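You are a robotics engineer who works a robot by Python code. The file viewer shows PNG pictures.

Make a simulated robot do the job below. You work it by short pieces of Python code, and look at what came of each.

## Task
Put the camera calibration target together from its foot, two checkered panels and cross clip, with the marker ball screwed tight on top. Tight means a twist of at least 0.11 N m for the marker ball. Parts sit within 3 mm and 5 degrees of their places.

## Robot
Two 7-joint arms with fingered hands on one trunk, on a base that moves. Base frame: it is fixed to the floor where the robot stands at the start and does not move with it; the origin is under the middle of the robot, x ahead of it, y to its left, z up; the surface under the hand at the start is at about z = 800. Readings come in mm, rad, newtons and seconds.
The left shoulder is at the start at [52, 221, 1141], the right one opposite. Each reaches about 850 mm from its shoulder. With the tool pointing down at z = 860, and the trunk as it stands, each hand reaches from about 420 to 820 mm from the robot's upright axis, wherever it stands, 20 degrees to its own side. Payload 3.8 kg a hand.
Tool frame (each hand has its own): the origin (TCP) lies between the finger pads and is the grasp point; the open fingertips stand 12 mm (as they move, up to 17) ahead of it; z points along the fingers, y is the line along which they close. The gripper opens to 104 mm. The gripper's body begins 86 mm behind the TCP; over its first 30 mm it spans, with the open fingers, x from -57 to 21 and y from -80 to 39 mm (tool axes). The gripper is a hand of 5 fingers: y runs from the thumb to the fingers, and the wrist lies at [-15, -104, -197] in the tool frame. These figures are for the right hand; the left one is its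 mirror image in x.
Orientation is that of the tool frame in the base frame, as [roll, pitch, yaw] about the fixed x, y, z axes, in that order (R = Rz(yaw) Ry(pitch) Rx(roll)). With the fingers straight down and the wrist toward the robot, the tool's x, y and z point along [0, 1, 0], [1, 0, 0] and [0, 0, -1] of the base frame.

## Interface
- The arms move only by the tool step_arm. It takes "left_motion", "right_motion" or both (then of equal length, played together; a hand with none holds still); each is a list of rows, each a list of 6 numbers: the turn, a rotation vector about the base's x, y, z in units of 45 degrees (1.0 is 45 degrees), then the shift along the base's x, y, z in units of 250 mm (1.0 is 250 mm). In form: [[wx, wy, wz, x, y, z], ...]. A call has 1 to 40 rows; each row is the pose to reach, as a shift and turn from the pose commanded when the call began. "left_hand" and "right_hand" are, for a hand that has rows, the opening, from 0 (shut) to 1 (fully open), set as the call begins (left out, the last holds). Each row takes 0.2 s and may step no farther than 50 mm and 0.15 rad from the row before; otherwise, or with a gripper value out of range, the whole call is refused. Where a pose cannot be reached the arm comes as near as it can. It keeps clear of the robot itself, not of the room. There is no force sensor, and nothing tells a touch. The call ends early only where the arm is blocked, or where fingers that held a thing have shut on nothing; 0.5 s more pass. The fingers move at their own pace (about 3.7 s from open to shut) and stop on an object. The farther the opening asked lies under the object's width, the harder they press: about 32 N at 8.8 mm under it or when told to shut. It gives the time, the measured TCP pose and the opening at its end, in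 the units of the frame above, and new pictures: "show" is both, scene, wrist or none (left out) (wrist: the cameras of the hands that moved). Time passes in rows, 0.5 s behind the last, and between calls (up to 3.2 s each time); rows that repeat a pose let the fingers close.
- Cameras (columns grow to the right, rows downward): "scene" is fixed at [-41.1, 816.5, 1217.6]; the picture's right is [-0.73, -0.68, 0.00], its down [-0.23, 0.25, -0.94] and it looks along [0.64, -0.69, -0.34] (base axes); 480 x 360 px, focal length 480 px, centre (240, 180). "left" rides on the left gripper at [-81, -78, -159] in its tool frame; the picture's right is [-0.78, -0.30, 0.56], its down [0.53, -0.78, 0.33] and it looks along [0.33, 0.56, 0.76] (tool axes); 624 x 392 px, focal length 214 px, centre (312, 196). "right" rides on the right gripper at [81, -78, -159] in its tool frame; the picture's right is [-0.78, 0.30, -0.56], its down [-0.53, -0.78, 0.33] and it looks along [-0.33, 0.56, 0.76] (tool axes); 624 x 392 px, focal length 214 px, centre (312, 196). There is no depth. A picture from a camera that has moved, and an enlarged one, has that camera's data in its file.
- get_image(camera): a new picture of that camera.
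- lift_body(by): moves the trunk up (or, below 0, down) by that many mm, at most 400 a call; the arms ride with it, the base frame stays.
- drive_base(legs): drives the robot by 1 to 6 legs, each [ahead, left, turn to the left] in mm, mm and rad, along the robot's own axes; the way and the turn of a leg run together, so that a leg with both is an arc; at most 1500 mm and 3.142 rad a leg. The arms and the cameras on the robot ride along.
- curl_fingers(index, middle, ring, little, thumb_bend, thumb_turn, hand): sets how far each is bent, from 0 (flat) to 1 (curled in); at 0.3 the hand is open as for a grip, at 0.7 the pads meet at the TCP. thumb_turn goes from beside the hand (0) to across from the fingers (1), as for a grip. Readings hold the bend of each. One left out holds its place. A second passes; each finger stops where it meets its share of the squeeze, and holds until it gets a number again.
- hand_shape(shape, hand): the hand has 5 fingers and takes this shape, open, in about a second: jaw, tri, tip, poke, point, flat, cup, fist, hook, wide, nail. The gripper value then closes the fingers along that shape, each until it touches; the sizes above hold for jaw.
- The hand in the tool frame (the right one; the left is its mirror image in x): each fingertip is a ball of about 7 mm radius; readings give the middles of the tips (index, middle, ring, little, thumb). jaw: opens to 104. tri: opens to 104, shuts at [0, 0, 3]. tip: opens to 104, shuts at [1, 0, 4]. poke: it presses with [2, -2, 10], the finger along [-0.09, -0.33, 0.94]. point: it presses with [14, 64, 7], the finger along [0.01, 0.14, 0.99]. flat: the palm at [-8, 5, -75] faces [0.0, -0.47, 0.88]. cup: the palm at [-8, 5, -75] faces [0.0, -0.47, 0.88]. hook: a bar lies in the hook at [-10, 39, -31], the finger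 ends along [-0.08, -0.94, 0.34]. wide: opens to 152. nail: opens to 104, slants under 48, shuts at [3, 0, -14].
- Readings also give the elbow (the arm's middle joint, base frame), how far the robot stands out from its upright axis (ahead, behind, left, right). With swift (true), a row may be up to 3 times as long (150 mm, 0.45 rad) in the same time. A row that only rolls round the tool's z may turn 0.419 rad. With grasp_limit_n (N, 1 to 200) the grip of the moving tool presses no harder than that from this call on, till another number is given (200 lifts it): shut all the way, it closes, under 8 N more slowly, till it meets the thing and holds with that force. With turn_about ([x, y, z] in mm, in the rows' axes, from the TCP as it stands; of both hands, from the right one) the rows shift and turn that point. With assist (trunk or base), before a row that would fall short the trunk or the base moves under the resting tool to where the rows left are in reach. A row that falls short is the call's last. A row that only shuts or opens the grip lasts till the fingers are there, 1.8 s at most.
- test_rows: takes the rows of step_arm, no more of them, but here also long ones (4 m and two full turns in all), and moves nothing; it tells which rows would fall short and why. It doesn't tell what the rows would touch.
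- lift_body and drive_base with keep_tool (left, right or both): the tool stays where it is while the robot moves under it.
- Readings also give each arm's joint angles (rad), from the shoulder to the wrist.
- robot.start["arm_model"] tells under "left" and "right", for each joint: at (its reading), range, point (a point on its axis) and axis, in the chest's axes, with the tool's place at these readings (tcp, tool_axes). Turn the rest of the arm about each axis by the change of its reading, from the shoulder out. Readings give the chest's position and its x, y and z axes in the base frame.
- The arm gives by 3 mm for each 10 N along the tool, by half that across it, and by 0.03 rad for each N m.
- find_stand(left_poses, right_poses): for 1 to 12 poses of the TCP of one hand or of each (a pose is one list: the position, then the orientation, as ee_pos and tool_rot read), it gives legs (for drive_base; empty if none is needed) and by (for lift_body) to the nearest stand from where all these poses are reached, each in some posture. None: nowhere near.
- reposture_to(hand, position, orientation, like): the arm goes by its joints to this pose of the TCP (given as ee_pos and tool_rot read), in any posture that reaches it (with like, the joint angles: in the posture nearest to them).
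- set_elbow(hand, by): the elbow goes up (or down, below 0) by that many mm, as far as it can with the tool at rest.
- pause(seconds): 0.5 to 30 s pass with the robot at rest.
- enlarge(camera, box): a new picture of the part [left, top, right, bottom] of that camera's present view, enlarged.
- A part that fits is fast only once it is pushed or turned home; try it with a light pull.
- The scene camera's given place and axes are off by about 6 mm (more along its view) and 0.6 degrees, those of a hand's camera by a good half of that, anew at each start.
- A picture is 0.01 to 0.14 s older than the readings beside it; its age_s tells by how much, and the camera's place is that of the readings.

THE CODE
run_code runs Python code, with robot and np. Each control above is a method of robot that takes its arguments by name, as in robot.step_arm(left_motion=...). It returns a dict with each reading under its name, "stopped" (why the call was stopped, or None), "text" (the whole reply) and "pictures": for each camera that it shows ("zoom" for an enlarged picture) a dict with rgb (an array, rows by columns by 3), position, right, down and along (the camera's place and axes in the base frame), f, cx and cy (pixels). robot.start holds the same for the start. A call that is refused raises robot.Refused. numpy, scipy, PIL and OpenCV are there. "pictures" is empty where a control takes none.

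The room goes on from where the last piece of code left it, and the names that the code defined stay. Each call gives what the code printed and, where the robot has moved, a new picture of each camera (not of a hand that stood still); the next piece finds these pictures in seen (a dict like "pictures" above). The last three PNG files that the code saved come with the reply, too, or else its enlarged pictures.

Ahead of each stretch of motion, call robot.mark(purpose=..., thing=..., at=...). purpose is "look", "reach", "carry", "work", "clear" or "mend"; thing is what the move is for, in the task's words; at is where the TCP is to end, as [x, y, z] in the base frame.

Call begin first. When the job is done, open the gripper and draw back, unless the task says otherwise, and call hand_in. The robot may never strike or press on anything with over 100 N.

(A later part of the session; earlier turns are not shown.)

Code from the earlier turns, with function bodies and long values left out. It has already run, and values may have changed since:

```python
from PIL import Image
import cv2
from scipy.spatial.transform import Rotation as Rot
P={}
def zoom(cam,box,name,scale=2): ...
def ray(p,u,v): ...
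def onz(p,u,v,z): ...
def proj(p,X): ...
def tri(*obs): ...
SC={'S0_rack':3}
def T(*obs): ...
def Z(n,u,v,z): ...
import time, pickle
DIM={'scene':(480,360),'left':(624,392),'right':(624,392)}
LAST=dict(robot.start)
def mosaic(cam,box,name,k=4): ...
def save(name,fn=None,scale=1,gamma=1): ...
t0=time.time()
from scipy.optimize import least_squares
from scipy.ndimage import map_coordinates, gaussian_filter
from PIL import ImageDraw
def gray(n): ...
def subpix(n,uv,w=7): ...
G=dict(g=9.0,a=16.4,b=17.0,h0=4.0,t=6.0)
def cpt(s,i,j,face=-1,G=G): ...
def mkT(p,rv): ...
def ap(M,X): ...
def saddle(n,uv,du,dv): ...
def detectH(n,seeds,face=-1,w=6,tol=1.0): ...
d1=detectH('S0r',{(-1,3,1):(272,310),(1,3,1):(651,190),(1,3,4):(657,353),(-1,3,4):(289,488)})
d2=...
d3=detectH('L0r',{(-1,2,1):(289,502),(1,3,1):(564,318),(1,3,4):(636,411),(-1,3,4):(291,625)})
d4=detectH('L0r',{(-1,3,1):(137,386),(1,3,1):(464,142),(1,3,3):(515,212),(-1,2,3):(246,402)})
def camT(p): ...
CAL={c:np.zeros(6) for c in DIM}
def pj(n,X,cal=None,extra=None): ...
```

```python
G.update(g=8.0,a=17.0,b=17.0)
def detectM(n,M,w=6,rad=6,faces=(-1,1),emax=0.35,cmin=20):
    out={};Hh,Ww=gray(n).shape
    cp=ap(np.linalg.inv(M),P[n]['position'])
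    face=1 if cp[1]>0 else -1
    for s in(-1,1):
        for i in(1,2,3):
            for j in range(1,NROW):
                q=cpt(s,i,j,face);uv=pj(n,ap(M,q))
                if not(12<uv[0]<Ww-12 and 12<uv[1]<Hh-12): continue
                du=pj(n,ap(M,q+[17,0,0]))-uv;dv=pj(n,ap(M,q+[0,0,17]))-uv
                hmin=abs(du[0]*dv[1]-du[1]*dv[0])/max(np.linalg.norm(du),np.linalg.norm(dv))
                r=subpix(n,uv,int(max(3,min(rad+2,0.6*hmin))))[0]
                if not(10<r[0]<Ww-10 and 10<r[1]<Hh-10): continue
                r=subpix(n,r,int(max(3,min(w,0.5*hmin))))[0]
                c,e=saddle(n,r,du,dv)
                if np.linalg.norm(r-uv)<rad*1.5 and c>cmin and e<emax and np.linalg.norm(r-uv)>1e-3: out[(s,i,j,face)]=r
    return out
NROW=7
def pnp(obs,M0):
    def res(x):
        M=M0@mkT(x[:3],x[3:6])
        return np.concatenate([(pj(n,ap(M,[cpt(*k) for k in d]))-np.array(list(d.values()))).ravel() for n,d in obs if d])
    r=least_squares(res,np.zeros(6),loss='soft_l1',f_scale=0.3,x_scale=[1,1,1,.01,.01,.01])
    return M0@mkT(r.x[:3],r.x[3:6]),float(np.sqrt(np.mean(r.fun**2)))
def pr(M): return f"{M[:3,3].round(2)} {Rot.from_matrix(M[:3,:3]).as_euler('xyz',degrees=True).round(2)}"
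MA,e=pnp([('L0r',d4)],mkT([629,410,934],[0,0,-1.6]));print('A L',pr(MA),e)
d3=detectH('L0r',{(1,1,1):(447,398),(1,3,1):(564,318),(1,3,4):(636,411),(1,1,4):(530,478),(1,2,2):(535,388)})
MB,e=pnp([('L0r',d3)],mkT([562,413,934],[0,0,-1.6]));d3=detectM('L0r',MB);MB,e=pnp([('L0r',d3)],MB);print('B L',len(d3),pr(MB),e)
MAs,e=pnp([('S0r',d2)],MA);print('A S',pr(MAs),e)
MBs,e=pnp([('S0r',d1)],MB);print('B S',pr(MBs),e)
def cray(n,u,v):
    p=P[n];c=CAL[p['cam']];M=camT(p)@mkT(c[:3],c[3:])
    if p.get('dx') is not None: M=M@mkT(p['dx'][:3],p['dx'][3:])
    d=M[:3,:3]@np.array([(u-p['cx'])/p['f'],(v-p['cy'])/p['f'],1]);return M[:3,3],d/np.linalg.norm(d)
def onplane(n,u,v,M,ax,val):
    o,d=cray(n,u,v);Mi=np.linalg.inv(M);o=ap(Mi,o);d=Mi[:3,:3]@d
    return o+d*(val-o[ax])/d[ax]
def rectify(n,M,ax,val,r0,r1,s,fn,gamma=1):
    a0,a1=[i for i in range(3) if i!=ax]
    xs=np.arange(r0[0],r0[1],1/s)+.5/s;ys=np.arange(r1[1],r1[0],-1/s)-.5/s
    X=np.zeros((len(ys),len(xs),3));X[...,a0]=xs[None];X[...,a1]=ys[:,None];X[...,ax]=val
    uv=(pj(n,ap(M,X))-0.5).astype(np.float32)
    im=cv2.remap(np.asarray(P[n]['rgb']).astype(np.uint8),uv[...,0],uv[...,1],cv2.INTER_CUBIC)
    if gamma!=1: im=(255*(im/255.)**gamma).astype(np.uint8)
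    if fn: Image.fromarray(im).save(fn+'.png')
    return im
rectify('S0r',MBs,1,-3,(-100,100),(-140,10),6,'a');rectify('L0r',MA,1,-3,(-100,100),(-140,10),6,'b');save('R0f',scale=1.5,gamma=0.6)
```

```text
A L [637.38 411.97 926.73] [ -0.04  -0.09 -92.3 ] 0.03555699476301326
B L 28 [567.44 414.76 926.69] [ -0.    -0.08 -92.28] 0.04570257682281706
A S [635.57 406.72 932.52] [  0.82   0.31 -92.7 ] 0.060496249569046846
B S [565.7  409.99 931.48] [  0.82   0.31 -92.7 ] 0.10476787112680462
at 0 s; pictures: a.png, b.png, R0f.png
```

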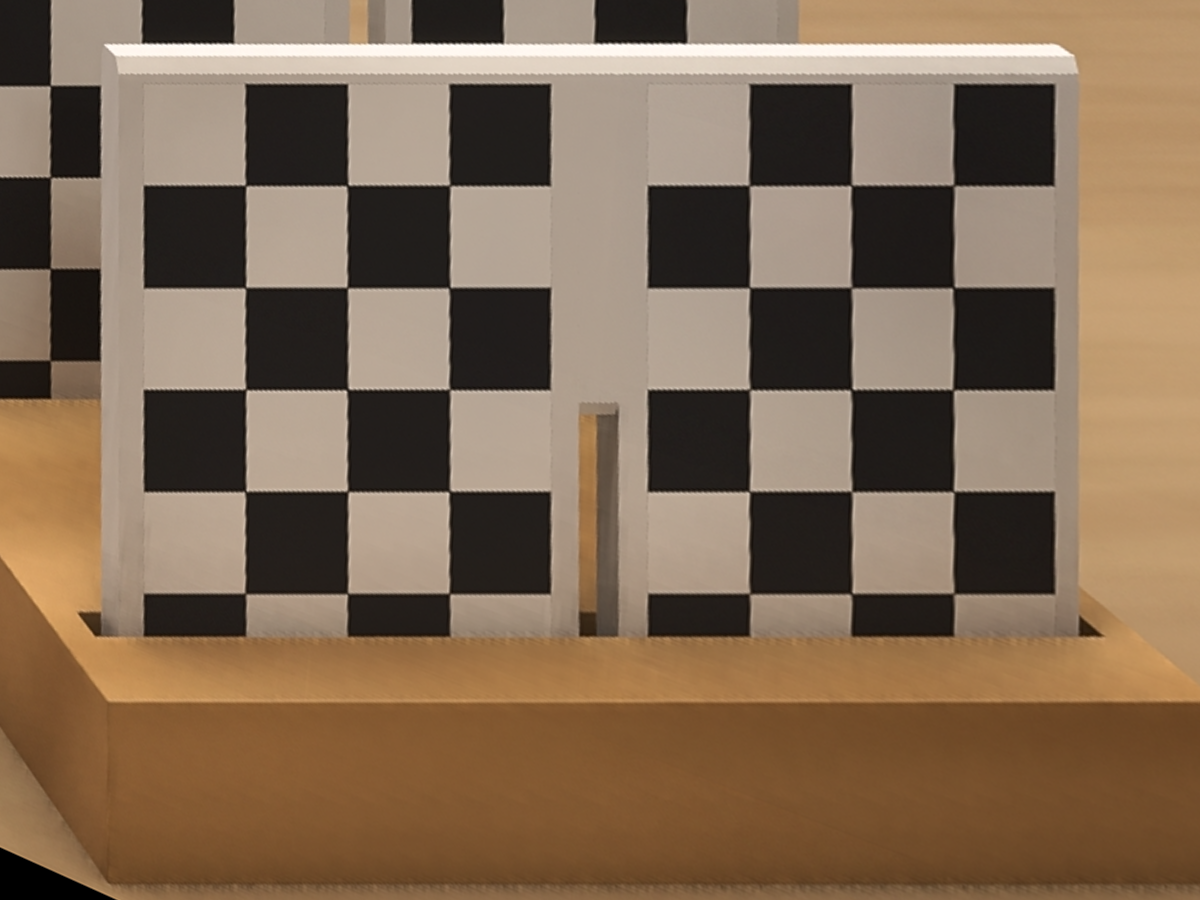

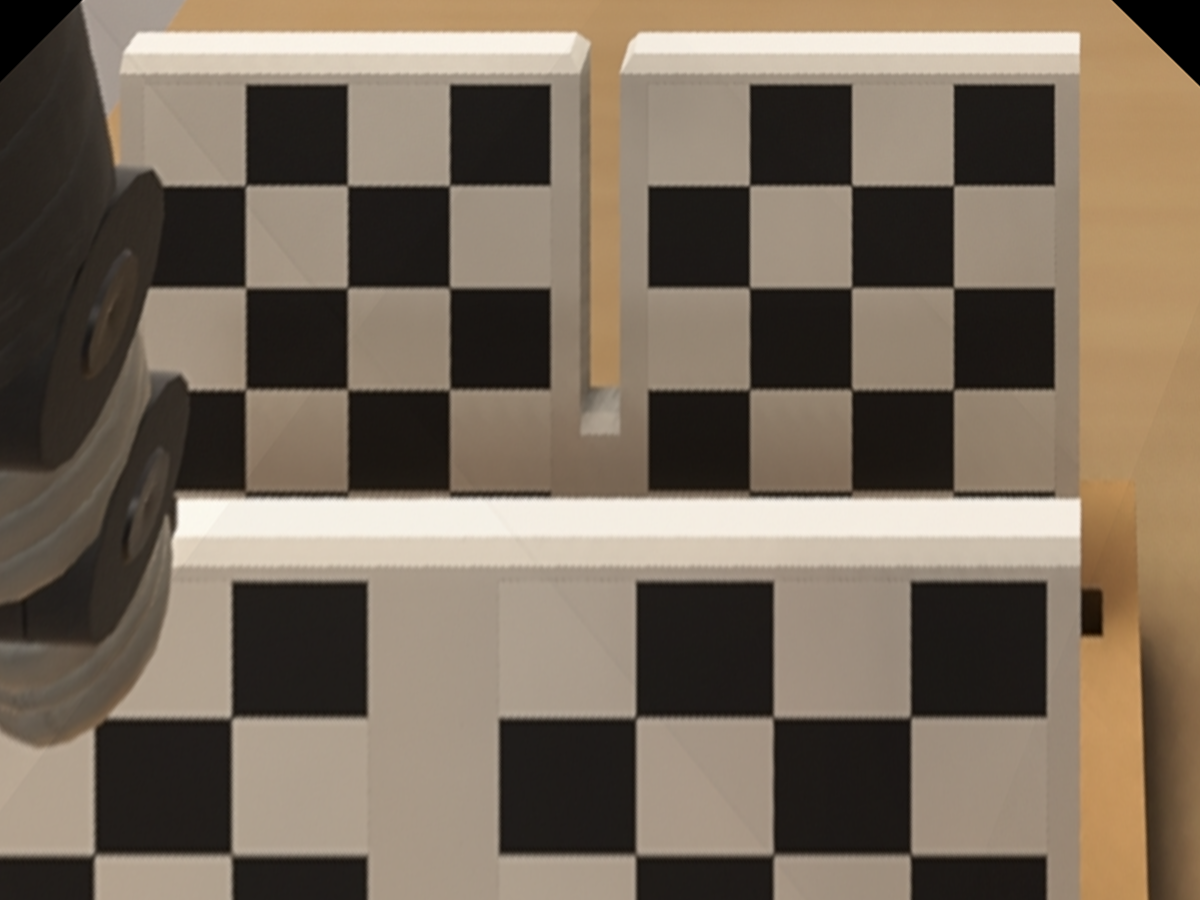

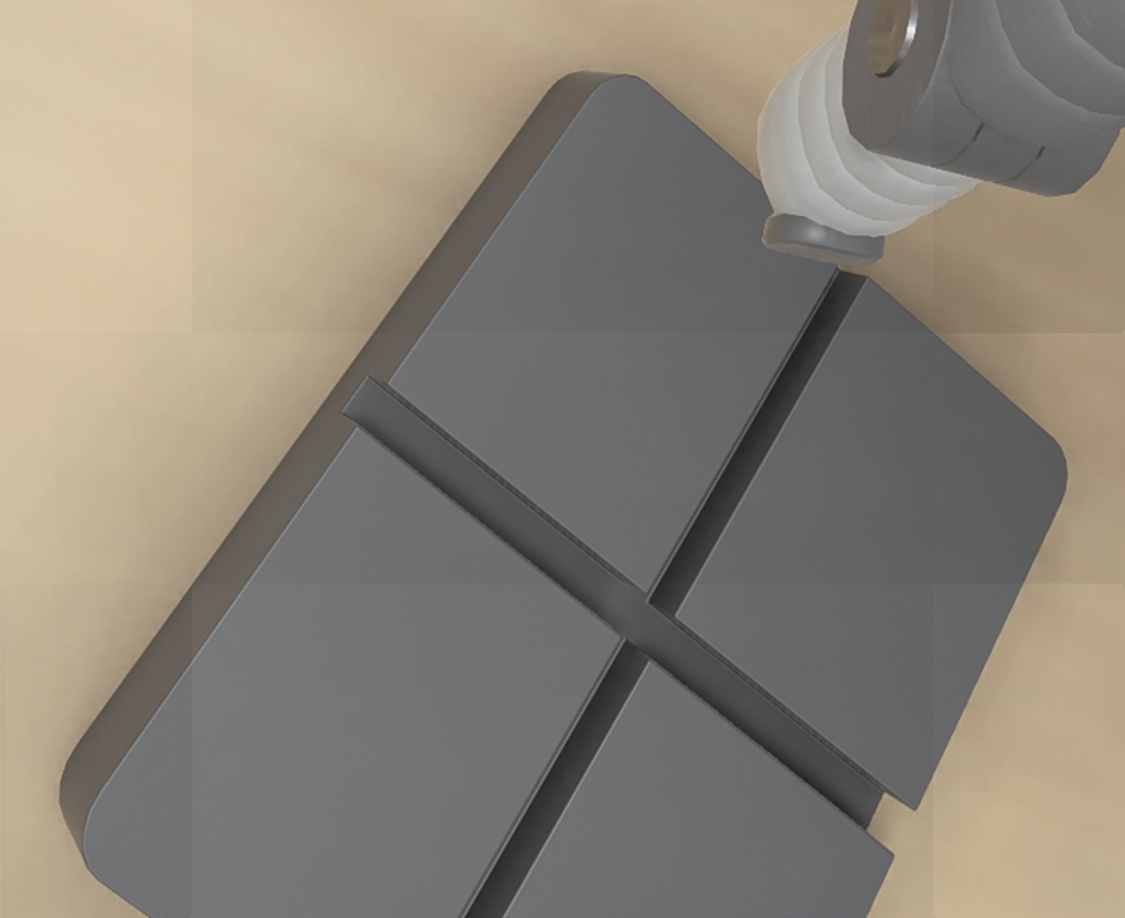

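```python
def res(x):
    cal=dict(CAL,scene=x)
    return np.concatenate([(pj('S0r',ap(M,[cpt(*k) for k in d]),cal)-np.array(list(d.values()))).ravel() for M,d in((MB,d1),(MA,d2))])
r=least_squares(res,np.zeros(6),x_scale=[1,1,1,.01,.01,.01]);print(r.x[:3],np.degrees(r.x[3:]),np.sqrt(np.mean(r.fun**2)))
CAL['scene']=r.x
for n in P:
    P[n].setdefault('cam',{'S':'scene','L':'left','R':'right'}[n[0]])
for c,n in(('scene','S0'),('left','L0'),('right','R0')):
    P[n]=dict(robot.start['pictures'][c],cam=c);SC[n]=1
def T(*obs):
    A=np.zeros((3,3));b=np.zeros(3);rs=[]
    for n,u,v in obs:
        o,d=cray(n,u/SC.get(n,2),v/SC.get(n,2));M=np.eye(3)-np.outer(d,d);A+=M;b+=M@o;rs.append((o,M))
    X=np.linalg.solve(A,b)
    return X,np.array([float(np.linalg.norm(M@(X-o))) for o,M in rs])
def Z(n,u,v,z):
    o,d=cray(n,u/SC.get(n,2),v/SC.get(n,2));return o+d*(z-o[2])/d[2]
print('rack near right top',T(('S0_rack',1271,615),('L0_rack',951,432)))
print('rack near right bot',T(('S0_rack',1275,742),('L0_rack',970,469)))
print('stud top',T(('S0_clip',495,203),('L0_clip',633,338)))
print('clip slot top l',T(('S0_clip',428,464),('L0_clip',501,580)))
print('clip slot top r',T(('S0_clip',501,470),('L0_clip',584,605)))
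print('clip slot bot l',T(('S0_clip',427,595),('L0_clip',504,616)))
print('clip slot bot r',T(('S0_clip',499,601),('L0_clip',586,642)))
print('ball',T(('S0_ball',485,287),('L0_ball',585,399)))
print('foot slot end a',T(('S0_foot',515,247),('R0_foot',893,696)))
print('foot slot end b',T(('S0_foot',550,261),('R0_foot',875,735)))
for z in(824.7,):
    print('R',[Z('R0f',u/1.5,v/1.5,z) for u,v in((390,386),(358,428),(917,810),(894,855),(648,601),(675,615),(624,638),(650,661),(866,277))])
    print('S',[Z('S0_foot',u,v,z) for u,v in((515,247),(550,261),(547,478),(510,487))])
print('cover',[Z('S0',u,v,800) for u,v in((339,163),(365,171),(412,159))],'poster',Z('S0',374,141,800),Z('S0',431,121,800),'plate',Z('S0',418,176,800),Z('S0',450,187,800))
print('table',Z('L0',331,385,800.7),Z('L0',620,318,800.7),Z('L0',268,123,800.7),Z('R0',320,391,800.7),Z('R0',342,298,800.7))
```

```text
[-3.809 -1.411 -0.06 ] [-0.298 -0.091 -0.94 ] 0.09814404000642635
rack near right top (array([544.627, 325.447, 830.042]), array([0.177, 0.177]))
rack near right bot (array([544.872, 325.607, 801.691]), array([0.344, 0.344]))
stud top (array([457.444, 274.145, 832.12 ]), array([0.05, 0.05]))
clip slot top l (array([447.882, 293.17 , 815.275]), array([0.088, 0.088]))
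clip slot top r (array([442.382, 289.043, 815.191]), array([0.067, 0.067]))
clip slot bot l (array([448.143, 292.898, 801.047]), array([0.055, 0.055]))
clip slot bot r (array([442.528, 288.797, 801.011]), array([0.043, 0.043]))
ball (array([392.492, 487.47 , 828.635]), array([0.257, 0.257]))
foot slot end a (array([ 486.847, -144.946,  825.505]), array([0.704, 0.704]))
foot slot end b (array([ 479.792, -142.932,  825.773]), array([0.773, 0.773]))
R [array([518.708, -22.359, 824.7  ]), array([511.926, -20.213, 824.7  ]), array([ 486.244, -146.402,  824.7  ]), array([ 479.418, -144.267,  824.7  ]), array([502.408, -81.42 , 824.7  ]), array([501.752, -87.279, 824.7  ]), array([496.608, -79.476, 824.7  ]), array([494.736, -85.651, 824.7  ]), array([ 560.132, -102.24 ,  824.7  ])]
S [array([ 487.979, -145.734,  824.7  ]), array([ 481.263, -144.243,  824.7  ]), array([437.553, -68.845, 824.7  ]), array([439.424, -62.321, 824.7  ])]
cover [array([ 641.584, -311.712,  800.   ]), array([ 554.337, -302.988,  800.   ]), array([ 512.92 , -499.317,  800.   ])] poster [ 689.04  -596.569  800.   ] [  679.979 -1026.065   800.   ] plate [ 435.584 -368.256  800.   ] [ 343.854 -347.183  800.   ]
table [309.867 583.852 800.7  ] [296.1   245.232 800.7  ] [956.157 553.328 800.7  ] [ 480.046 -226.885  800.7  ] [ 644.711 -232.438  800.7  ]
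at 0 s; pictures: none, as the robot has not moved
```

```python
from scipy.spatial.transform import Slerp
def pose(p,psi=0,R=None):
    M=np.eye(4);M[:3,3]=p
    M[:3,:3]=Rot.from_euler('xyz',[np.pi,0,np.pi/2+np.radians(psi)]).as_matrix() if R is None else R
    return M
def eeT(h,r=None):
    r=r or LAST;return pose(r[h+'_ee_pos'],R=Rot.from_euler('xyz',r[h+'_tool_rot']).as_matrix())
CMD={h:pose(robot.start[h+'_ee_pos'],0) for h in('left','right')}
def dense(way,vmax,wmax,blend):
    # way: poses; returns a corner-rounded path with its cost in rows
    R0=Rot.from_matrix(way[0][:3,:3])
    pts=[];qs=[]
    for a,b in zip(way[:-1],way[1:]):
        ra,rb=Rot.from_matrix(a[:3,:3]),Rot.from_matrix(b[:3,:3])
        c=max(np.linalg.norm(b[:3,3]-a[:3,3])/vmax,(rb*ra.inv()).magnitude()/wmax)
        n=max(2,int(c*50));t=np.arange(n)/n
        pts.append(a[:3,3]+t[:,None]*(b[:3,3]-a[:3,3]));qs.append(Slerp([0,1],Rot.concatenate([ra,rb]))(t).as_quat())
    pts=np.vstack(pts+[way[-1][:3,3]]);qs=np.vstack(qs+[Rot.from_matrix(way[-1][:3,:3]).as_quat()])
    for i in range(1,len(qs)):
        if qs[i]@qs[i-1]<0: qs[i]*=-1
    X=np.c_[pts,qs];k=int(blend/vmax*50)
    if k>0 and len(way)>2:
        k=min(k,len(X)-1)
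        Xp=np.vstack([2*X[0]-X[k:0:-1],X,2*X[-1]-X[-2:-k-2:-1]])
        X=np.stack([np.convolve(Xp[:,j],np.ones(2*k+1)/(2*k+1),'valid') for j in range(7)],1)
    R=Rot.from_quat(X[:,3:])
    c=np.r_[0,np.cumsum(np.maximum(np.linalg.norm(np.diff(X[:,:3],axis=0),axis=1)/vmax,(R[1:]*R[:-1].inv()).magnitude()/wmax))]
    return X,c
def profile(n,ramp):
    t=np.arange(n)+0.5;v=np.minimum(1,np.minimum(t,n-t)/max(ramp,1e-6));return np.cumsum(v)/v.sum(),v.max()/v.sum()
def plan(ways,vmax=40,wmax=0.13,blend=25,ramp=2,n=None):
    D={h:dense([CMD[h]]+list(w),vmax,wmax,blend) for h,w in ways.items()}
    cm=max(c[-1] for X,c in D.values())
    if n is None:
        n=1
        while profile(n,ramp)[1]*cm>1: n+=1
    s,_=profile(n,ramp);out={}
    for h,(X,c) in D.items():
        Y=np.stack([np.interp(s*c[-1],c,X[:,j]) for j in range(7)],1);Y[-1]=X[-1]
        out[h]=[pose(y[:3],R=Rot.from_quat(y[3:]).as_matrix()) for y in Y]
    return out
def torows(h,ps):
    C=CMD[h];rows=[];prev=np.zeros(3)
    for M in ps:
        rv=Rot.from_matrix(M[:3,:3]@C[:3,:3].T).as_rotvec();a=np.linalg.norm(rv)
        if a>1e-6:
            rv=min([rv*(1+k*2*np.pi/a) for k in(-1,0,1)],key=lambda v:np.linalg.norm(v-prev))
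        prev=rv
        rows.append([float(x) for x in np.r_[rv/(np.pi/4),(M[:3,3]-C[:3,3])/250]])
    return rows
def test(**ways):
    pl={h:list(w) for h,w in ways.items()}
    r=robot.test_rows(**{h+'_motion':torows(h,p) for h,p in pl.items()});return r
LOG=[]
def show(r,hs):
    global LAST
    LAST.update(r);LOG.append({k:v for k,v in r.items() if k!='pictures'})
    print('t',r.get('time'),'stopped',r['stopped'])
    for h in hs:
        E=eeT(h);print(h,pr(E),'err',(E[:3,3]-CMD[h][:3,3]).round(2),np.degrees(Rot.from_matrix(E[:3,:3]@CMD[h][:3,:3].T).as_rotvec()).round(2),'w',LAST[h+'_gripper_width'],'\n  q',LAST[h+'_joint angles'],'elbow',LAST[h+'_elbow'])
def run(pl,**kw):
    r=robot.step_arm(**{h+'_motion':torows(h,p) for h,p in pl.items()},**kw)
    for h,p in pl.items(): CMD[h]=p[-1].copy()
    print('rows',len(list(pl.values())[0]),end=' ');show(r,pl)
    if r['stopped']: print(r['text'])
    return r
def up(M,dz,dx=0,dy=0):
    N=M.copy();N[:3,3]+=[dx,dy,dz];return N
gA=pose(ap(MA,[-15,0,-25]),-2.3);print(pr(gA))
pA=pose([499+4.3,-83.3+14.4,907.7],-16.5)
gB=pose(ap(MB,[0,0,-25]),-2.3);pB=pose([499,-83.3,907.7],-106.5)
parkR=pose([480,-290,960],35)
L=[up(gA,60),gA,up(gA,150),up(pA,60),pA,up(pA,60),up(gB,60),gB,up(gB,60),up(pB,140),pB]
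r=test(left=L,right=[parkR]*len(L));print(r['text']);print(r.keys())
```

```text
[637.96 426.92 901.7 ] [180.    0.   87.7]
right hand would fall short: row 1, 2, 3, 4, 5, 6, 7, 8, 9, 10, 11 (row 1: joint 7 at its end (1 is at the shoulder); short by 34.0 mm and 0.07 rad; another posture of the arm reaches the last pose; with assist the robot looks for a place from which the rows are in reach)
left fingertips at the last pose, as now bent (base frame): [[476.0, -137.0, 906.0], [492.0, -143.0, 905.0], [508.0, -149.0, 909.0], [524.0, -150.0, 928.0], [515.0, -27.0, 907.0]]
right fingertips at the last pose, as now bent (base frame): [[524.0, -251.0, 957.0], [535.0, -264.0, 956.0], [544.0, -278.0, 960.0], [551.0, -292.0, 979.0], [432.0, -323.0, 958.0]]
dict_keys(['stopped', 'text', 'right hand would fall short', 'left fingertips at the last pose, as now bent (base frame)', 'right fingertips at the last pose, as now bent (base frame)', 'pictures'])
at 0 s; pictures: scene
```

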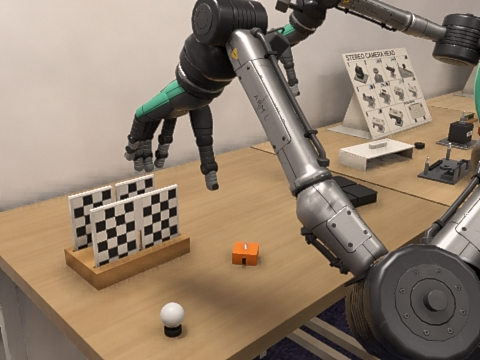

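```python
AM=robot.start['arm_model']
def chestT(r=None):
    r=r or LAST;M=np.eye(4);U,_,V=np.linalg.svd(np.array(r['chest axes']).T);M[:3,:3]=U@V;M[:3,3]=r['chest position'];return M
def fk(h,q,pts=False):
    m=AM[h];M=chestT();out=[]
    for a,p,q0,qi in zip(m['axis'],m['point'],m['at'],q):
        out.append(ap(M,p))
        a=np.array(a)/np.linalg.norm(a);R=Rot.from_rotvec(a*(qi-q0)).as_matrix();N=np.eye(4);N[:3,:3]=R;N[:3,3]=p-R@p;M=M@N
    N=np.eye(4);U,_,V=np.linalg.svd(np.array(m['tool_axes']).T);N[:3,:3]=U@V;N[:3,3]=m['tcp']
    return (M@N,np.array(out)) if pts else M@N
for h in('left','right'): print(pr(fk(h,LAST[h+'_joint angles'])))
def short(r): return [v for k,v in r.items() if 'short' in k]
for p,psi in(([480,-290,980],0),([480,-290,980],15),([480,-290,980],25),([500,-280,980],-20),([560,-270,980],-30),([450,-270,960],0)):
    print(p,psi,short(test(right=[pose(p,psi)])))
for a,b in((-20,120),(-20,-260)):
    L=[pose([499,-83.3,972],x) for x in np.arange(a,b,10*np.sign(b-a))]
    print(a,b,short(test(left=[CMD['left']]+L,right=[pose([480,-330,980],0)]*(len(L)+1))))
```

```text
[ 437.86  423.97 1003.11] [179.92   0.04  90.02]
[ 613.11   22.63 1049.07] [-179.98    0.     89.92]
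[480, -290, 980] 0 []
[480, -290, 980] 15 []
[480, -290, 980] 25 []
[500, -280, 980] -20 []
[560, -270, 980] -30 []
[450, -270, 960] 0 []
-20 120 ['row 15 (row 15: joint 2, 6 at its end (1 is at the shoulder); short by 3.0 mm and 0.209 rad; no clear posture reaches the last pose from here; it does with the base 0.0 mm ahead and -100.0 to the left; with assist the robot looks for a place from which the rows are in reach)']
-20 -260 ['row 17, 18, 19, 20, 21, 22, 23, 24, 25 (row 17: joint 6 at its end (1 is at the shoulder); short by 2.0 mm and 0.087 rad; no clear posture reaches the last pose from here; it does with the base 0.0 mm ahead and -100.0 to the left; with assist the robot looks for a place from which the rows are in reach)']
at 0 s; pictures: scene
```

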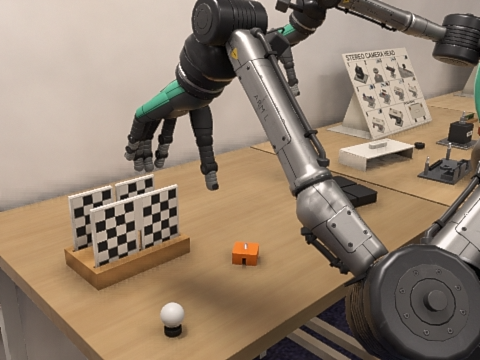

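```python
CAMT={h:np.linalg.inv(eeT(h))@camT(P[n]) for h,n in(('left','L0'),('right','R0'))}
def tpose(p,psi,tilt=0,roll=0):
    M=pose(p,psi);M[:3,:3]=M[:3,:3]@Rot.from_euler('x',-tilt,degrees=True).as_matrix()@Rot.from_euler('z',roll,degrees=True).as_matrix();return M
def vis(h,M,X):
    C=M@CAMT[h];Y=(np.asarray(X,float)-C[:3,3])@C[:3,:3];return np.c_[312+214.4*Y[:,0]/Y[:,2],196+214.4*Y[:,1]/Y[:,2]].round(),C[:3,3].round()
pts=[[499,-83,825],[499,-83,970],[517,-20,825],[437,-65,825],[481,-145,825]]
for p,psi,tilt,roll in(([490,-260,950],20,35,0),([490,-260,950],30,35,0),([500,-260,940],20,45,0),([500,-260,940],10,45,0),([520,-260,940],0,55,0),([500,-260,940],35,45,20),([500,-260,940],45,45,30),([480,-260,960],15,25,0)):
    M=tpose(p,psi,tilt,roll);v,c=vis('right',M,pts)
    print(p,psi,tilt,roll,'z',M[:3,2],'cam',c,'wrist',ap(M,[-15,-104,-197]).round(),v.tolist(),short(test(right=[M])))
```

```text
[490, -260, 950] 20 35 0 z [ 0.539  0.196 -0.819] cam [ 316. -235. 1035.] wrist [ 309. -342. 1052.] [[121.0, 203.0], [178.0, 89.0], [96.0, 164.0], [26.0, 209.0], [149.0, 247.0]] []
[490, -260, 950] 30 35 0 z [ 0.497  0.287 -0.819] cam [ 314. -266. 1035.] wrist [ 326. -372. 1052.] [[149.0, 198.0], [204.0, 98.0], [135.0, 165.0], [73.0, 194.0], [165.0, 239.0]] []
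[500, -260, 940] 20 45 0 z [ 0.664  0.242 -0.707] cam [ 314. -240.  997.] wrist [ 305. -347. 1006.] [[95.0, 215.0], [171.0, 87.0], [67.0, 175.0], [-25.0, 217.0], [128.0, 261.0]] []
[500, -260, 940] 10 45 0 z [ 0.696  0.123 -0.707] cam [ 321. -208.  997.] wrist [ 293. -312. 1006.] [[57.0, 224.0], [142.0, 73.0], [8.0, 176.0], [-105.0, 246.0], [110.0, 276.0]] ['row 1 (row 1: joint 5 at its end (1 is at the shoulder); short by 101.0 mm and 0.262 rad; another posture of the arm reaches the last pose; with assist the robot looks for a place from which the rows are in reach)']
[520, -260, 940] 0 55 0 z [ 0.819 -0.    -0.574] cam [ 345. -177.  967.] wrist [ 299. -275.  968.] [[-70.0, 274.0], [93.0, 45.0], [-193.0, 203.0], [-583.0, 388.0], [43.0, 339.0]] ['row 1 (row 1: joint 5 at its end (1 is at the shoulder); short by 132.0 mm and 0.401 rad; another posture of the arm reaches the last pose; with assist the robot looks for a place from which the rows are in reach)']
[500, -260, 940] 35 45 20 z [ 0.579  0.406 -0.707] cam [ 322. -257. 1020.] wrist [ 314. -364. 1007.] [[119.0, 253.0], [148.0, 123.0], [90.0, 222.0], [21.0, 279.0], [154.0, 290.0]] []
[500, -260, 940] 45 45 30 z [ 0.5    0.5   -0.707] cam [ 329. -274. 1034.] wrist [ 325. -380. 1010.] [[142.0, 261.0], [149.0, 140.0], [116.0, 234.0], [59.0, 290.0], [173.0, 294.0]] []
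[480, -260, 960] 15 25 0 z [ 0.408  0.109 -0.906] cam [ 325. -216. 1071.] wrist [ 312. -320. 1095.] [[130.0, 192.0], [171.0, 85.0], [101.0, 152.0], [46.0, 206.0], [160.0, 235.0]] []
at 0 s; pictures: scene
```

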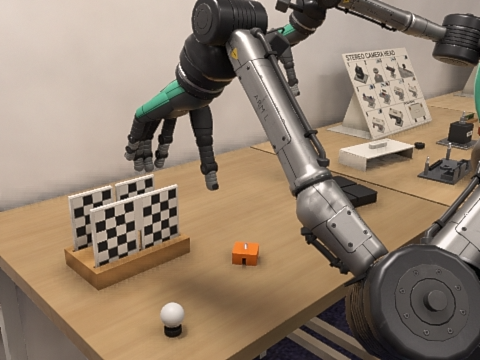

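```python
parkR=tpose([490,-272,948],30,35)
pl=plan({'left':[up(gA,62)],'right':[parkR]})
print(short(test(**pl)))
robot.mark(purpose='reach',thing='checkered panel with the slot on top',at=gA[:3,3].round(1).tolist())
r=run(pl,left_hand=0.33)
print(r['text'])
```

```text
[]
rows 11 t 2.7 stopped None
left [639.  428.3 966.7] [-179.97    0.17   87.78] err [1.04 1.38 3.  ] [-0.17  0.04  0.08] w 35.1 
  q [1.025, 0.763, -0.246, 1.283, 0.824, -1.428, -0.063] elbow [236.4, 416.7, 1023.7]
right [ 487.7 -271.   947.7] [144.96  -0.29 120.03] err [-2.3  1.  -0.3] [0.27 0.11 0.03] w 103.6 
  q [1.162, 1.73, -1.354, 2.222, -2.557, -0.003, -2.29] elbow [42.6, -512.8, 1157.6]
time: 2.7
left_ee_pos: [639.0, 428.3, 966.7]
left_tool_rot: [-3.141, 0.003, 1.532]
left_gripper_width: 35.1
left_shape: jaw
left_bend: [0.57, 0.57, 0.57, 0.57, 0.56, 1.0]
left_fingertips: [[-5.9, 24.1, 3.9], [10.6, 24.0, 2.6], [27.3, 25.1, 0.4], [41.5, 27.0, -12.5], [-0.5, -24.6, 2.1]]
left_joint angles: [1.025, 0.763, -0.246, 1.283, 0.824, -1.428, -0.063]
left_elbow: [236.4, 416.7, 1023.7]
right_ee_pos: [487.7, -271.0, 947.7]
right_tool_rot: [2.53, -0.005, 2.095]
right_gripper_width: 103.6
right_shape: jaw
right_bend: [0.3, 0.3, 0.3, 0.3, 0.3, 0.97]
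right_fingertips: [[6.2, 57.8, 2.8], [-11.5, 58.6, 3.1], [-27.7, 58.8, 0.4], [-44.0, 57.6, -19.3], [-0.2, -59.0, 1.9]]
right_joint angles: [1.162, 1.73, -1.354, 2.222, -2.557, -0.003, -2.29]
right_elbow: [42.6, -512.8, 1157.6]
left joints allow a turn about the tool's z of: [0.873, -1.92]
right joints allow a turn about the tool's z of: [0.0, 0.0]
trunk travel left (down, up): [-219.0, 237.0]
robot x, y, heading: [1.3, 3.4, 0.0]
stands out: [699.0, 316.0, 490.0, 580.0]
chest position: [13.1, -0.1, 1146.4]
chest axes: [[0.989, 0.0, -0.1477], [0.0, 1.0, 0.0], [0.1477, 0.0, 0.989]]
at 3 s; pictures: scene, right, left
```

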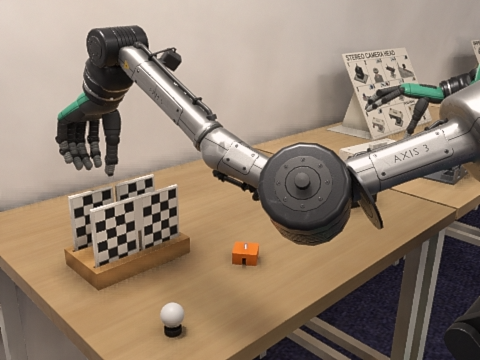

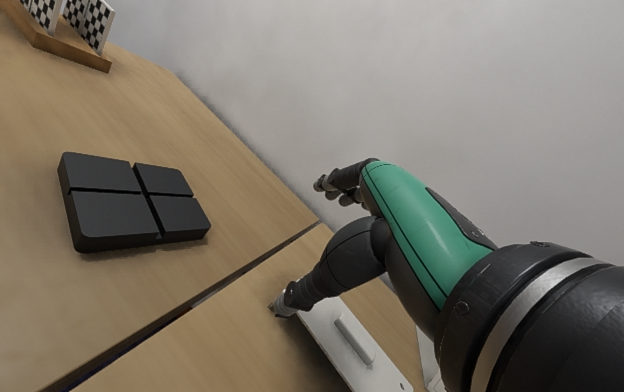

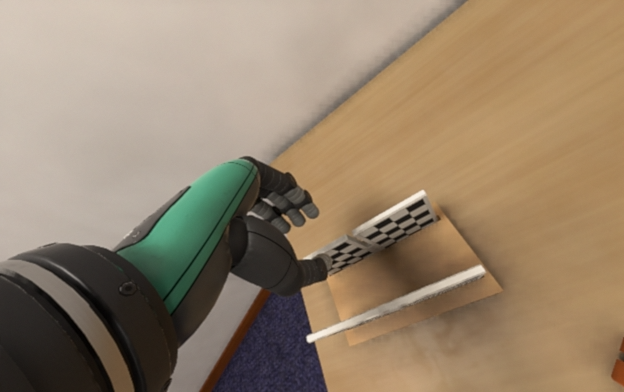

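```python
r=robot.get_image(camera='left');print(r.keys(),r['text'])
def now(h):
    p=robot.get_image(camera=h)['pictures'][h];return camT(p)@np.linalg.inv(CAMT[h])
print(pr(now('left')),pr(now('left')),pr(now('right')))
mosaic('left',[285,175,455,290],'L1r',6)
mosaic('right',[50,140,220,260],'R1f',6)
mosaic('right',[20,0,124,80],'R1r',6)
d5=detectM('L1r',MA,rad=10);M,e=pnp([('L1r',d5)],MA);print(len(d5),pr(M),e)
d5=detectM('L1r',M);M,e=pnp([('L1r',d5)],M);print(len(d5),pr(M),e)
save('L1r');save('R1f',gamma=0.6);save('R1r',scale=2)
```

```text
dict_keys(['stopped', 'text', 'taken', 'pictures']) taken
[637.2  428.04 963.64] [-179.83   -0.     87.69] [637.2  428.04 963.64] [-179.83   -0.     87.69] [ 488.3  -271.81  948.55] [144.94  -0.17 120.  ]
23 [637.09 411.65 925.75] [ -0.08  -0.06 -92.33] 0.0527121443011177
24 [637.09 411.65 925.75] [ -0.08  -0.06 -92.32] 0.06106736015607284
at 3 s; pictures: L1r.png, R1f.png, R1r.png
```

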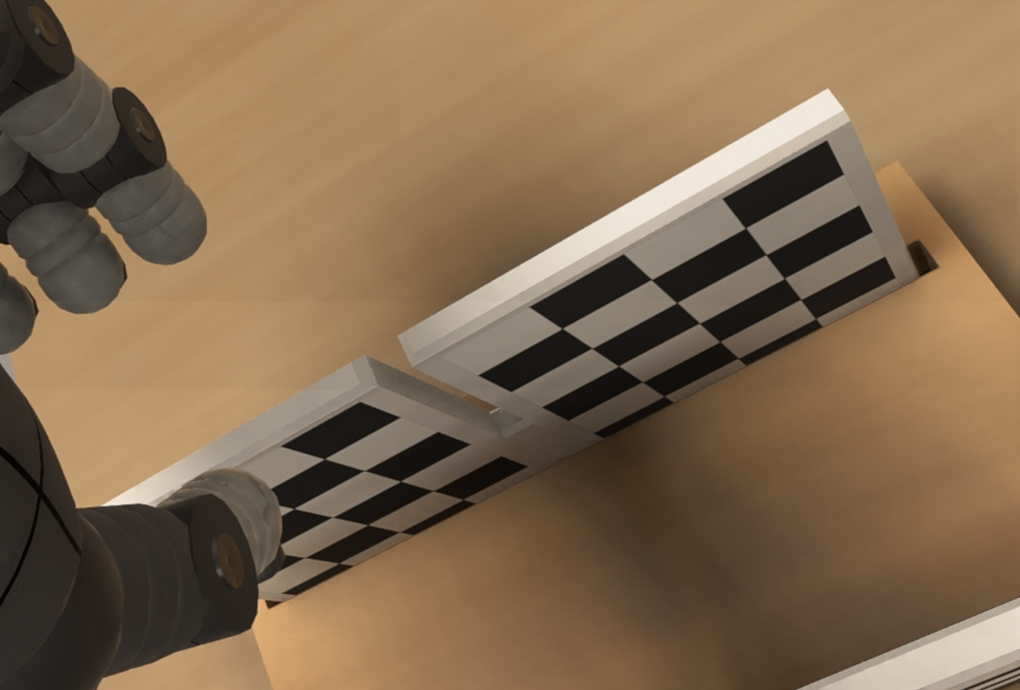

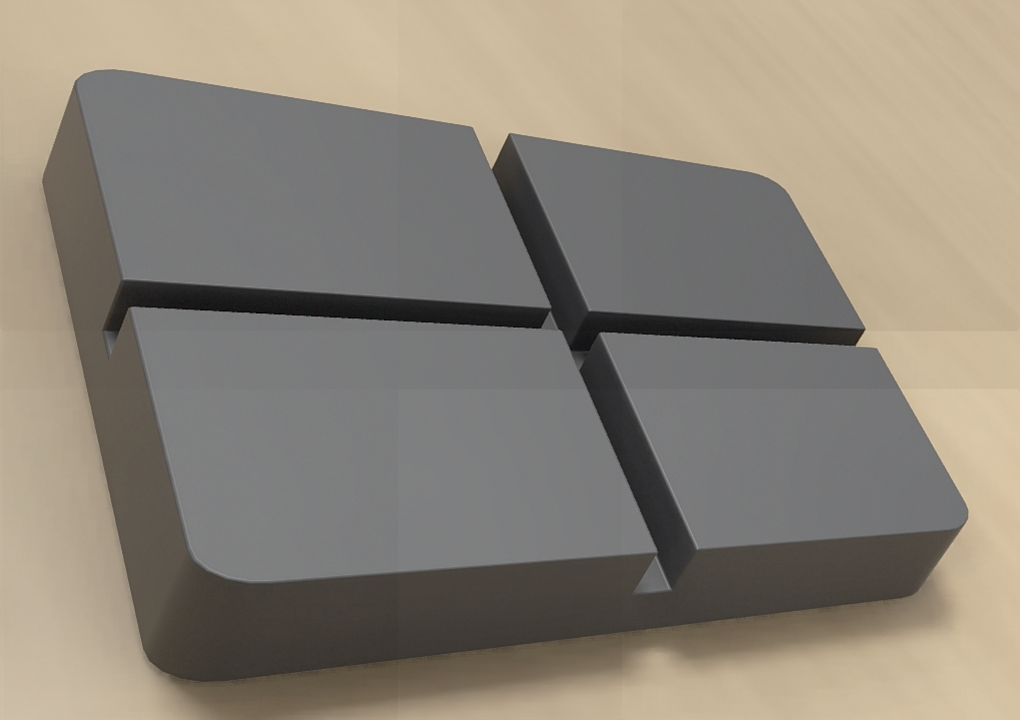

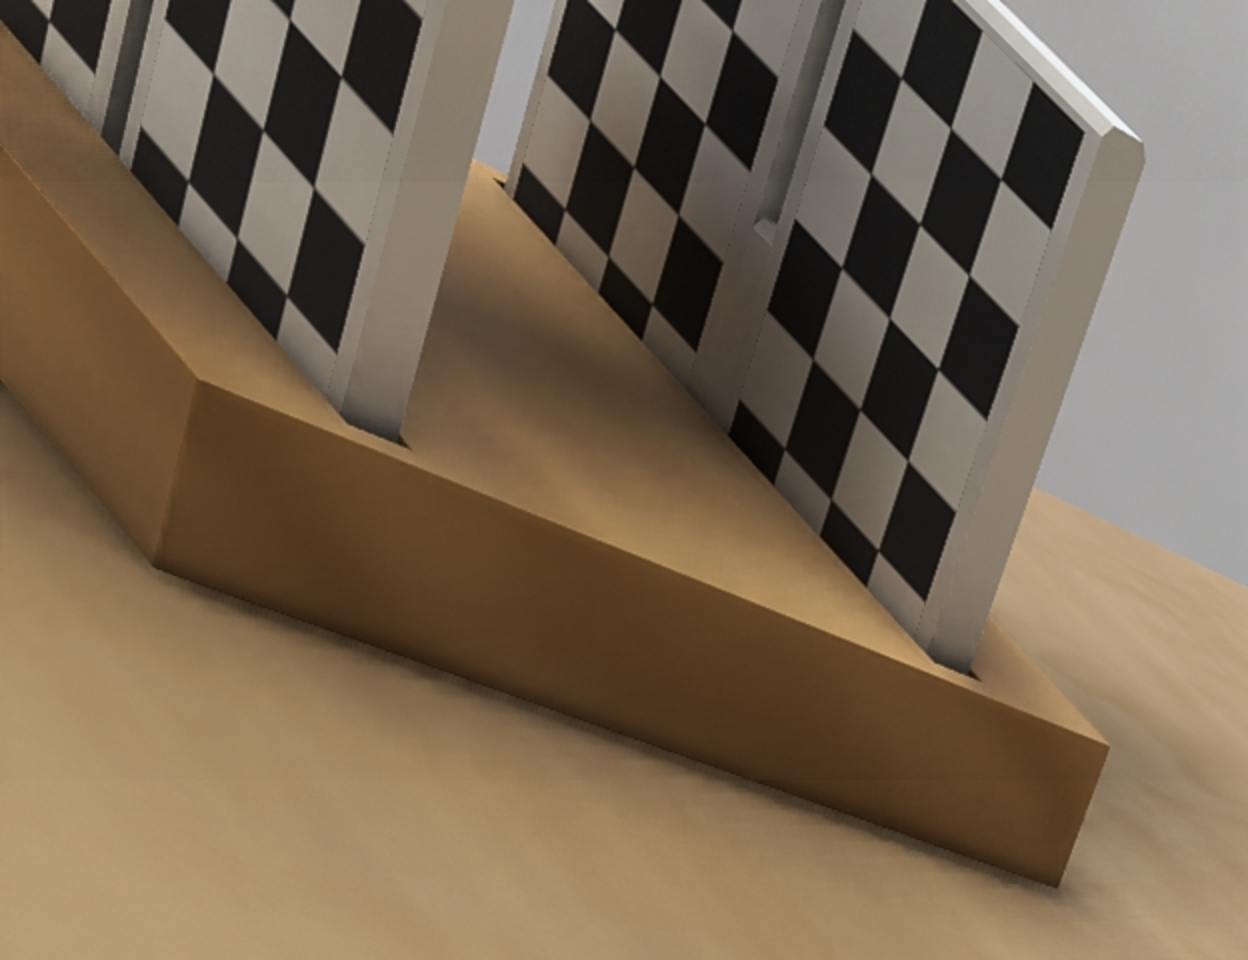

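```python
E=now('left');print(pj('L1r',ap(E,LAST['left_fingertips'])))
d6=detectH('R1r',{(1,1,1):(451,39),(1,3,1):(501,90),(1,3,5):(439,275),(1,1,5):(392,224),(-1,3,5):(283,105)},w=5)
M,e=pnp([('R1r',d6)],MA);print(len(d6),pr(M),e)
def edges(n,M,segs,rad=5,step=2.0,gmin=1.5,chan=None):
    g=gray(n) if chan is None else chan(np.asarray(P[n]['rgb']).astype(np.float32));out=[];Hh,Ww=g.shape
    for si,(a,b) in enumerate(segs):
        a=np.array(a,float);b=np.array(b,float);m=max(2,int(np.linalg.norm(b-a)/step))
        for t in (np.arange(m)+.5)/m:
            X=a+t*(b-a);uv=pj(n,ap(M,X));tn=pj(n,ap(M,X+(b-a)*1e-3))-uv;tn/=np.linalg.norm(tn);nr=np.array([-tn[1],tn[0]])
            if not(rad+4<uv[0]<Ww-rad-4 and rad+4<uv[1]<Hh-rad-4): continue
            s=np.arange(-rad-3,rad+3.01,.25)
            pts=uv[None,None]+s[:,None,None]*nr+np.arange(-2,2.1,1)[None,:,None]*tn-0.5
            prof=map_coordinates(g,[pts[...,1],pts[...,0]],order=1,mode='nearest').mean(1)
            dg=np.abs(gaussian_filter(prof,3.5,order=1))*4;dg[:12]=0;dg[-12:]=0
            i=int(dg.argmax())
            if dg[i]<gmin or i<=12 or i>=len(s)-13: continue
            o=s[i]+.25*.5*(dg[i-1]-dg[i+1])/(dg[i-1]-2*dg[i]+dg[i+1])
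            out.append((si,t,uv+o*nr))
    return out
def eres(n,M,segs,ed,cal=None,extra=None):
    if not ed: return np.zeros(0)
    S=np.array(segs,float);A=pj(n,ap(M,S[:,0]),cal,extra);B=pj(n,ap(M,S[:,1]),cal,extra)
    si=[e[0] for e in ed];q=np.array([e[2] for e in ed]);t=B-A;t/=np.linalg.norm(t,axis=1)[:,None]
    d=q-A[si];return d[:,1]*t[si,0]-d[:,0]*t[si,1]
def overlay(n,items,fn,scale=1,gamma=1,box=None):
    a=np.asarray(P[n]['rgb']);a=(255*(a/255.)**gamma).astype(np.uint8);im=Image.fromarray(a)
    im=im.resize((int(im.width*scale),int(im.height*scale)),Image.BICUBIC);dr=ImageDraw.Draw(im)
    for M,segs,col in items:
        for a,b in segs: dr.line([tuple(pj(n,ap(M,a))*scale-.5),tuple(pj(n,ap(M,b))*scale-.5)],fill=col)
    if box: im=im.crop([int(b*scale) for b in box])
    im.save(fn+'.png')
def footsegs(h=65,wx=3.3,wy=3.3,H=24,bottom=()):
    s=[]
    for a in(-1,1):
        for b in(-1,1):
            s+=[([a*6,b*wx,0],[a*62,b*wx,0]),([a*wy,b*6,0],[a*wy,b*62,0]),([a*h,b*6,0],[a*h,b*54,0]),([a*6,b*h,0],[a*54,b*h,0])]
    for k in bottom:
        s.append({'-x':([-h,-54,-H],[-h,54,-H]),'-y':([-54,-h,-H],[54,-h,-H]),'+y':([-54,h,-H],[54,h,-H])}[k])
    return s
MF=mkT([499,-83.3,824.5],[0,0,np.radians(-16.5)])
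pts={(-65,3.3,0):(123,280),(-65,-3.3,0):(130,308),(-3.3,65,0):(473,127),(3.3,65,0):(511,134),(65,3.3,0):(865,329),(65,-3.3,0):(877,349),(-3.3,-65,0):(657,552),(3.3,-65,0):(696,549)}
def pnpp(n,pts,M0):
    r=least_squares(lambda x:(pj(n,ap(M0@mkT(x[:3],x[3:]),list(pts)))-np.array(list(pts.values()))).ravel(),np.zeros(6),x_scale=[1,1,1,.01,.01,.01]);return M0@mkT(r.x[:3],r.x[3:]),np.sqrt(np.mean(r.fun**2))
M1,e=pnpp('R1f',pts,MF);print(pr(M1),e)
FE={}
for n,M0,rads in(('R1f',M1,(4,3)),('R0f',MF,(6,3,2))):
    x=np.r_[np.zeros(6),3.3,3.3]
    for rad in rads:
        ed=edges(n,M0@mkT(x[:3],x[3:6]),footsegs(65,*x[6:]),rad)
        r=least_squares(lambda x:eres(n,M0@mkT(x[:3],x[3:6]),footsegs(65,*x[6:]),ed),x,loss='soft_l1',f_scale=.3,x_scale=[1,1,1,.01,.01,.01,1,1]);x=r.x
    M=M0@mkT(x[:3],x[3:6]);FE[n]=(M,ed);print(n,len(ed),pr(M),x[6:],np.median(abs(r.fun)))
MFr=FE['R1f'][0]
print([onplane('R1f',u,v,MFr,1,-65) for u,v in((634,594),(671,590),(450,653),(800,611),(657,552),(696,549))],[onplane('R1f',u,v,MFr,0,-65) for u,v in((103,331),(109,359),(123,280),(130,308))])
overlay('R1f',[(MFr,footsegs(bottom=('-x','-y')),'red')],'a',1.5,0.6)
```

```text
[[ 180.853  220.181]
 [  97.861  269.971]
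 [  12.274  310.929]
 [-105.049  325.555]
 [ 250.002  521.745]]
25 [639.55 410.3  919.9 ] [ -0.06  -0.37 -92.43] 0.06807886051830452
[502.18 -81.86 820.06] [ -0.42  -0.14 -15.14] 0.9570786453973251
R1f 416 [502.13 -81.91 820.26] [ -0.34  -0.02 -14.98] [3.37  3.405] 0.11094869432084753
R0f 316 [498.81 -84.9  821.7 ] [ -0.16   0.65 -14.79] [2.898 3.377] 0.2946425175900629
[array([ -3.203, -65.   , -12.093]), array([  3.262, -65.   , -12.009]), array([-28.36 , -65.   , -23.742]), array([ 33.607, -65.   , -24.085]), array([ -3.608, -65.   ,   0.043]), array([  3.233, -65.   ,   0.044])] [array([-65.   ,   3.995, -12.605]), array([-65.   ,  -2.816, -12.769]), array([-65.   ,   3.671,  -0.32 ]), array([-65.   ,  -3.415,  -0.257])]
at 3 s; pictures: a.png
```

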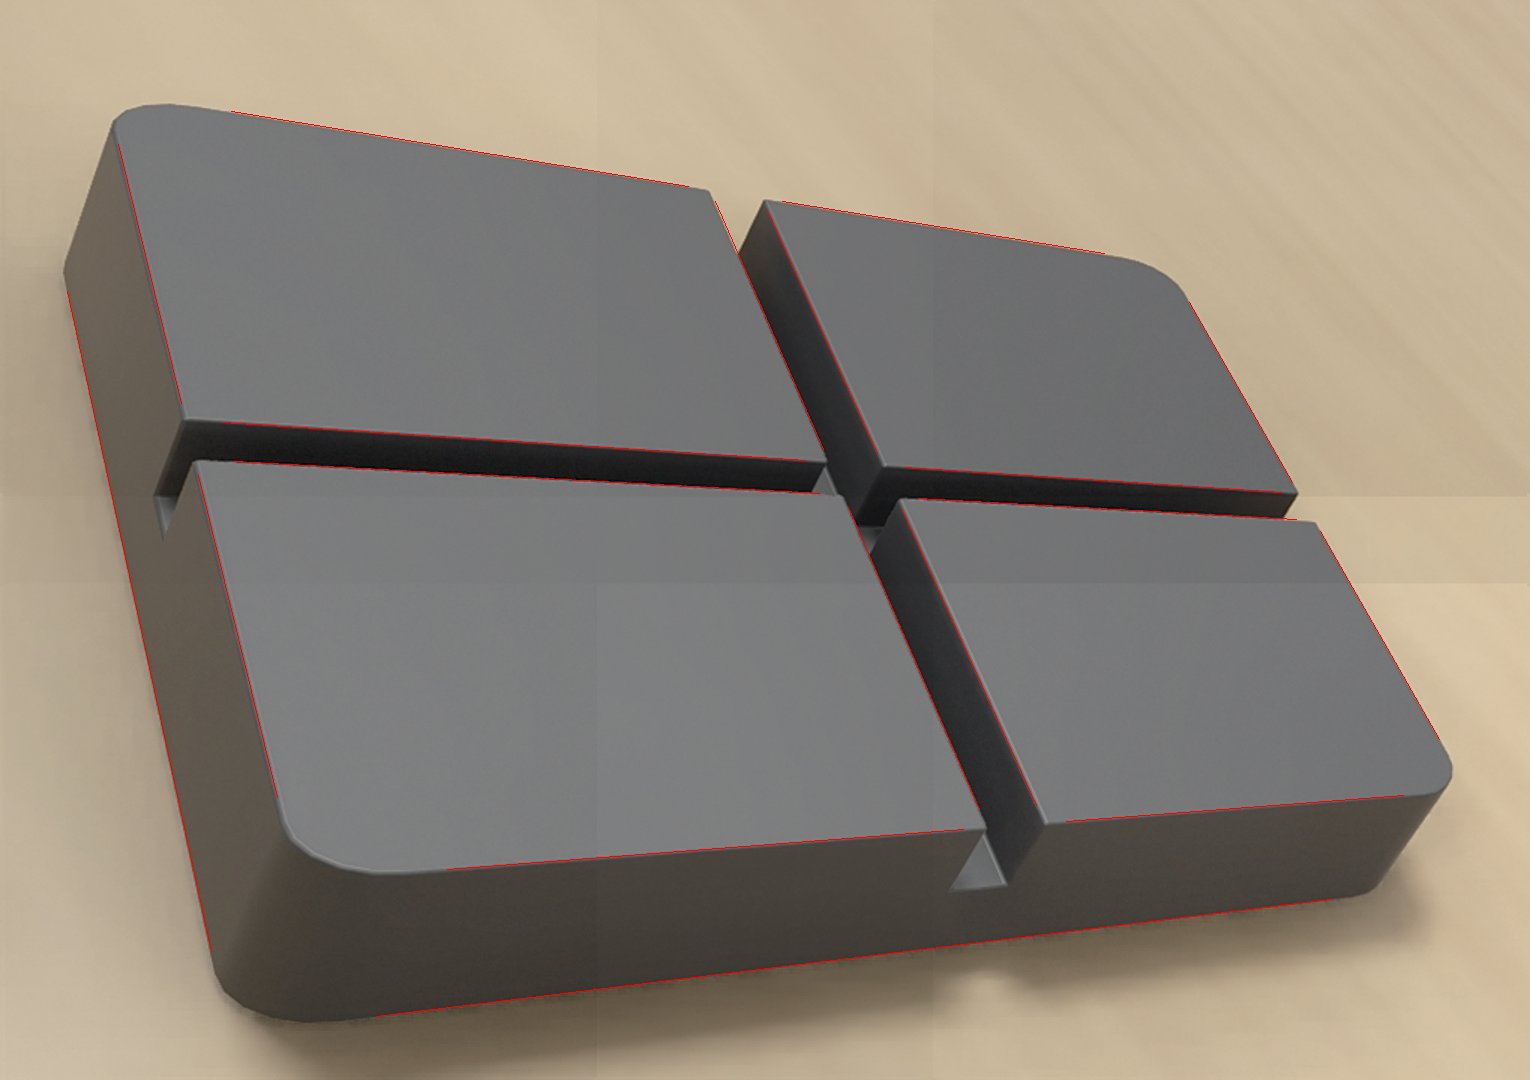

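```python
FS=footsegs(65,3.35,3.35)
CH=[('S0r','A',d2,None),('S0r','B',d1,None),('L0r','A',d4,'L0'),('L0r','B',d3,'L0'),('L1r','A',d5,'L1'),('R1r','A',d6,'R1')]
ED=[('R1f',FS,FE['R1f'][1],'R1'),('R0f',FS,FE['R0f'][1],'R0')]
TIP=[('L1r',ap(E,[[-6,24.2,3.8],[10.9,24.3,3.3]]),np.array([[165,222],[82,268.]]))]
SFP=({(3.3,-65,0):(515,247),(-3.3,-65,0):(550,261),(-65,-3.3,0):(547,478),(-65,3.3,0):(510,487),(-65,-3.3,-12):(540,559),(-65,3.3,-12):(503,568)})
def BA():
    global MA,MB,MF,ZT
    shots=sorted({c[3] for c in CH+ED if c[3]})
    def unpack(x):
        cal={c:x[6*i:6*i+6] for i,c in enumerate(('scene','left','right'))};zt=x[18]
        O={k:mkT([x[19+3*i],x[20+3*i],zt+h],[0,0,x[21+3*i]]) for i,(k,h) in enumerate((('A',126),('B',126),('F',24)))}
        ex={s:x[28+6*i:34+6*i] for i,s in enumerate(shots)};ex[None]=np.zeros(6)
        return cal,O,ex
    rob=lambda r:r/np.sqrt(np.sqrt(1+r*r))
    def res(x):
        cal,O,ex=unpack(x);R=[]
        for n,o,d,s in CH: R.append(rob((pj(n,ap(O[o],[cpt(*k) for k in d]),cal,ex[s])-np.array(list(d.values()))).ravel()/0.25))
        for n,sg,ed,s in ED: R.append(rob(eres(n,O['F'],sg,ed,cal,ex[s])/0.5)/5)
        for n,X,uv in TIP: R.append((pj(n,X,cal,ex[None])-uv).ravel()/4)
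        R.append((pj('S0_foot',ap(O['F'],list(SFP)),cal)-np.array(list(SFP.values()))/2).ravel()/1.0)
        R.append(cal['scene']/np.r_[5,5,8,.01,.01,.01])
        for c in('left','right'): R.append(cal[c]/np.r_[2.5,2.5,3.5,.005,.005,.005])
        for s in shots: R.append(ex[s]/np.r_[.4,.4,.4,.001,.001,.001])
        return np.concatenate(R)
    x0=np.r_[CAL['scene'],CAL['left'],CAL['right'],800,637,411,-1.611,567,414,-1.611,500,-83,-.26,np.zeros(6*len(shots))]
    r=least_squares(res,x0,x_scale='jac');cal,O,ex=unpack(r.x);sd=np.sqrt(np.diag(np.linalg.inv(r.jac.T@r.jac)))
    for i,c in enumerate(cal): print(c,cal[c][:3],np.degrees(cal[c][3:]),'sd',sd[6*i:6*i+3]);CAL[c]=cal[c].copy()
    for k in O: print(k,pr(O[k]))
    for s in shots: print(s,ex[s][:3],np.degrees(ex[s][3:]))
    print('cost',r.cost,len(r.fun),'zt',r.x[18],sd[18:28]);MA,MB,MF,ZT=O['A'],O['B'],O['F'],r.x[18]
BA()
```

```text
scene [-1.485 -1.771  0.489] [-0.359 -0.031 -0.865] sd [1.606 1.071 0.575]
left [ 2.658  0.123 -1.767] [ 0.056 -0.044  0.084] sd [0.477 0.507 1.282]
right [ 1.72   0.137 -4.789] [ 0.166 -0.014  0.287] sd [1.24  0.629 0.919]
A [635.51 409.31 926.23] [  0.     0.   -92.39]
B [565.57 412.21 926.23] [  0.     0.   -92.37]
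F [497.91 -83.21 824.23] [  0.     0.   -14.92]
L0 [0.215 0.257 0.258] [-0.024  0.014  0.03 ]
L1 [-0.3   -0.172 -0.291] [ 0.021 -0.027 -0.025]
R0 [-0.07  -0.177  0.07 ] [0.019 0.008 0.02 ]
R1 [ 0.114  0.18  -0.132] [-0.013 -0.008 -0.009]
cost 30.17471828011804 1060 zt 800.231693025623 [1.021 0.738 0.728 0.001 0.739 0.751 0.001 0.702 0.82  0.001]
at 3 s; pictures: none, as the robot has not moved
```

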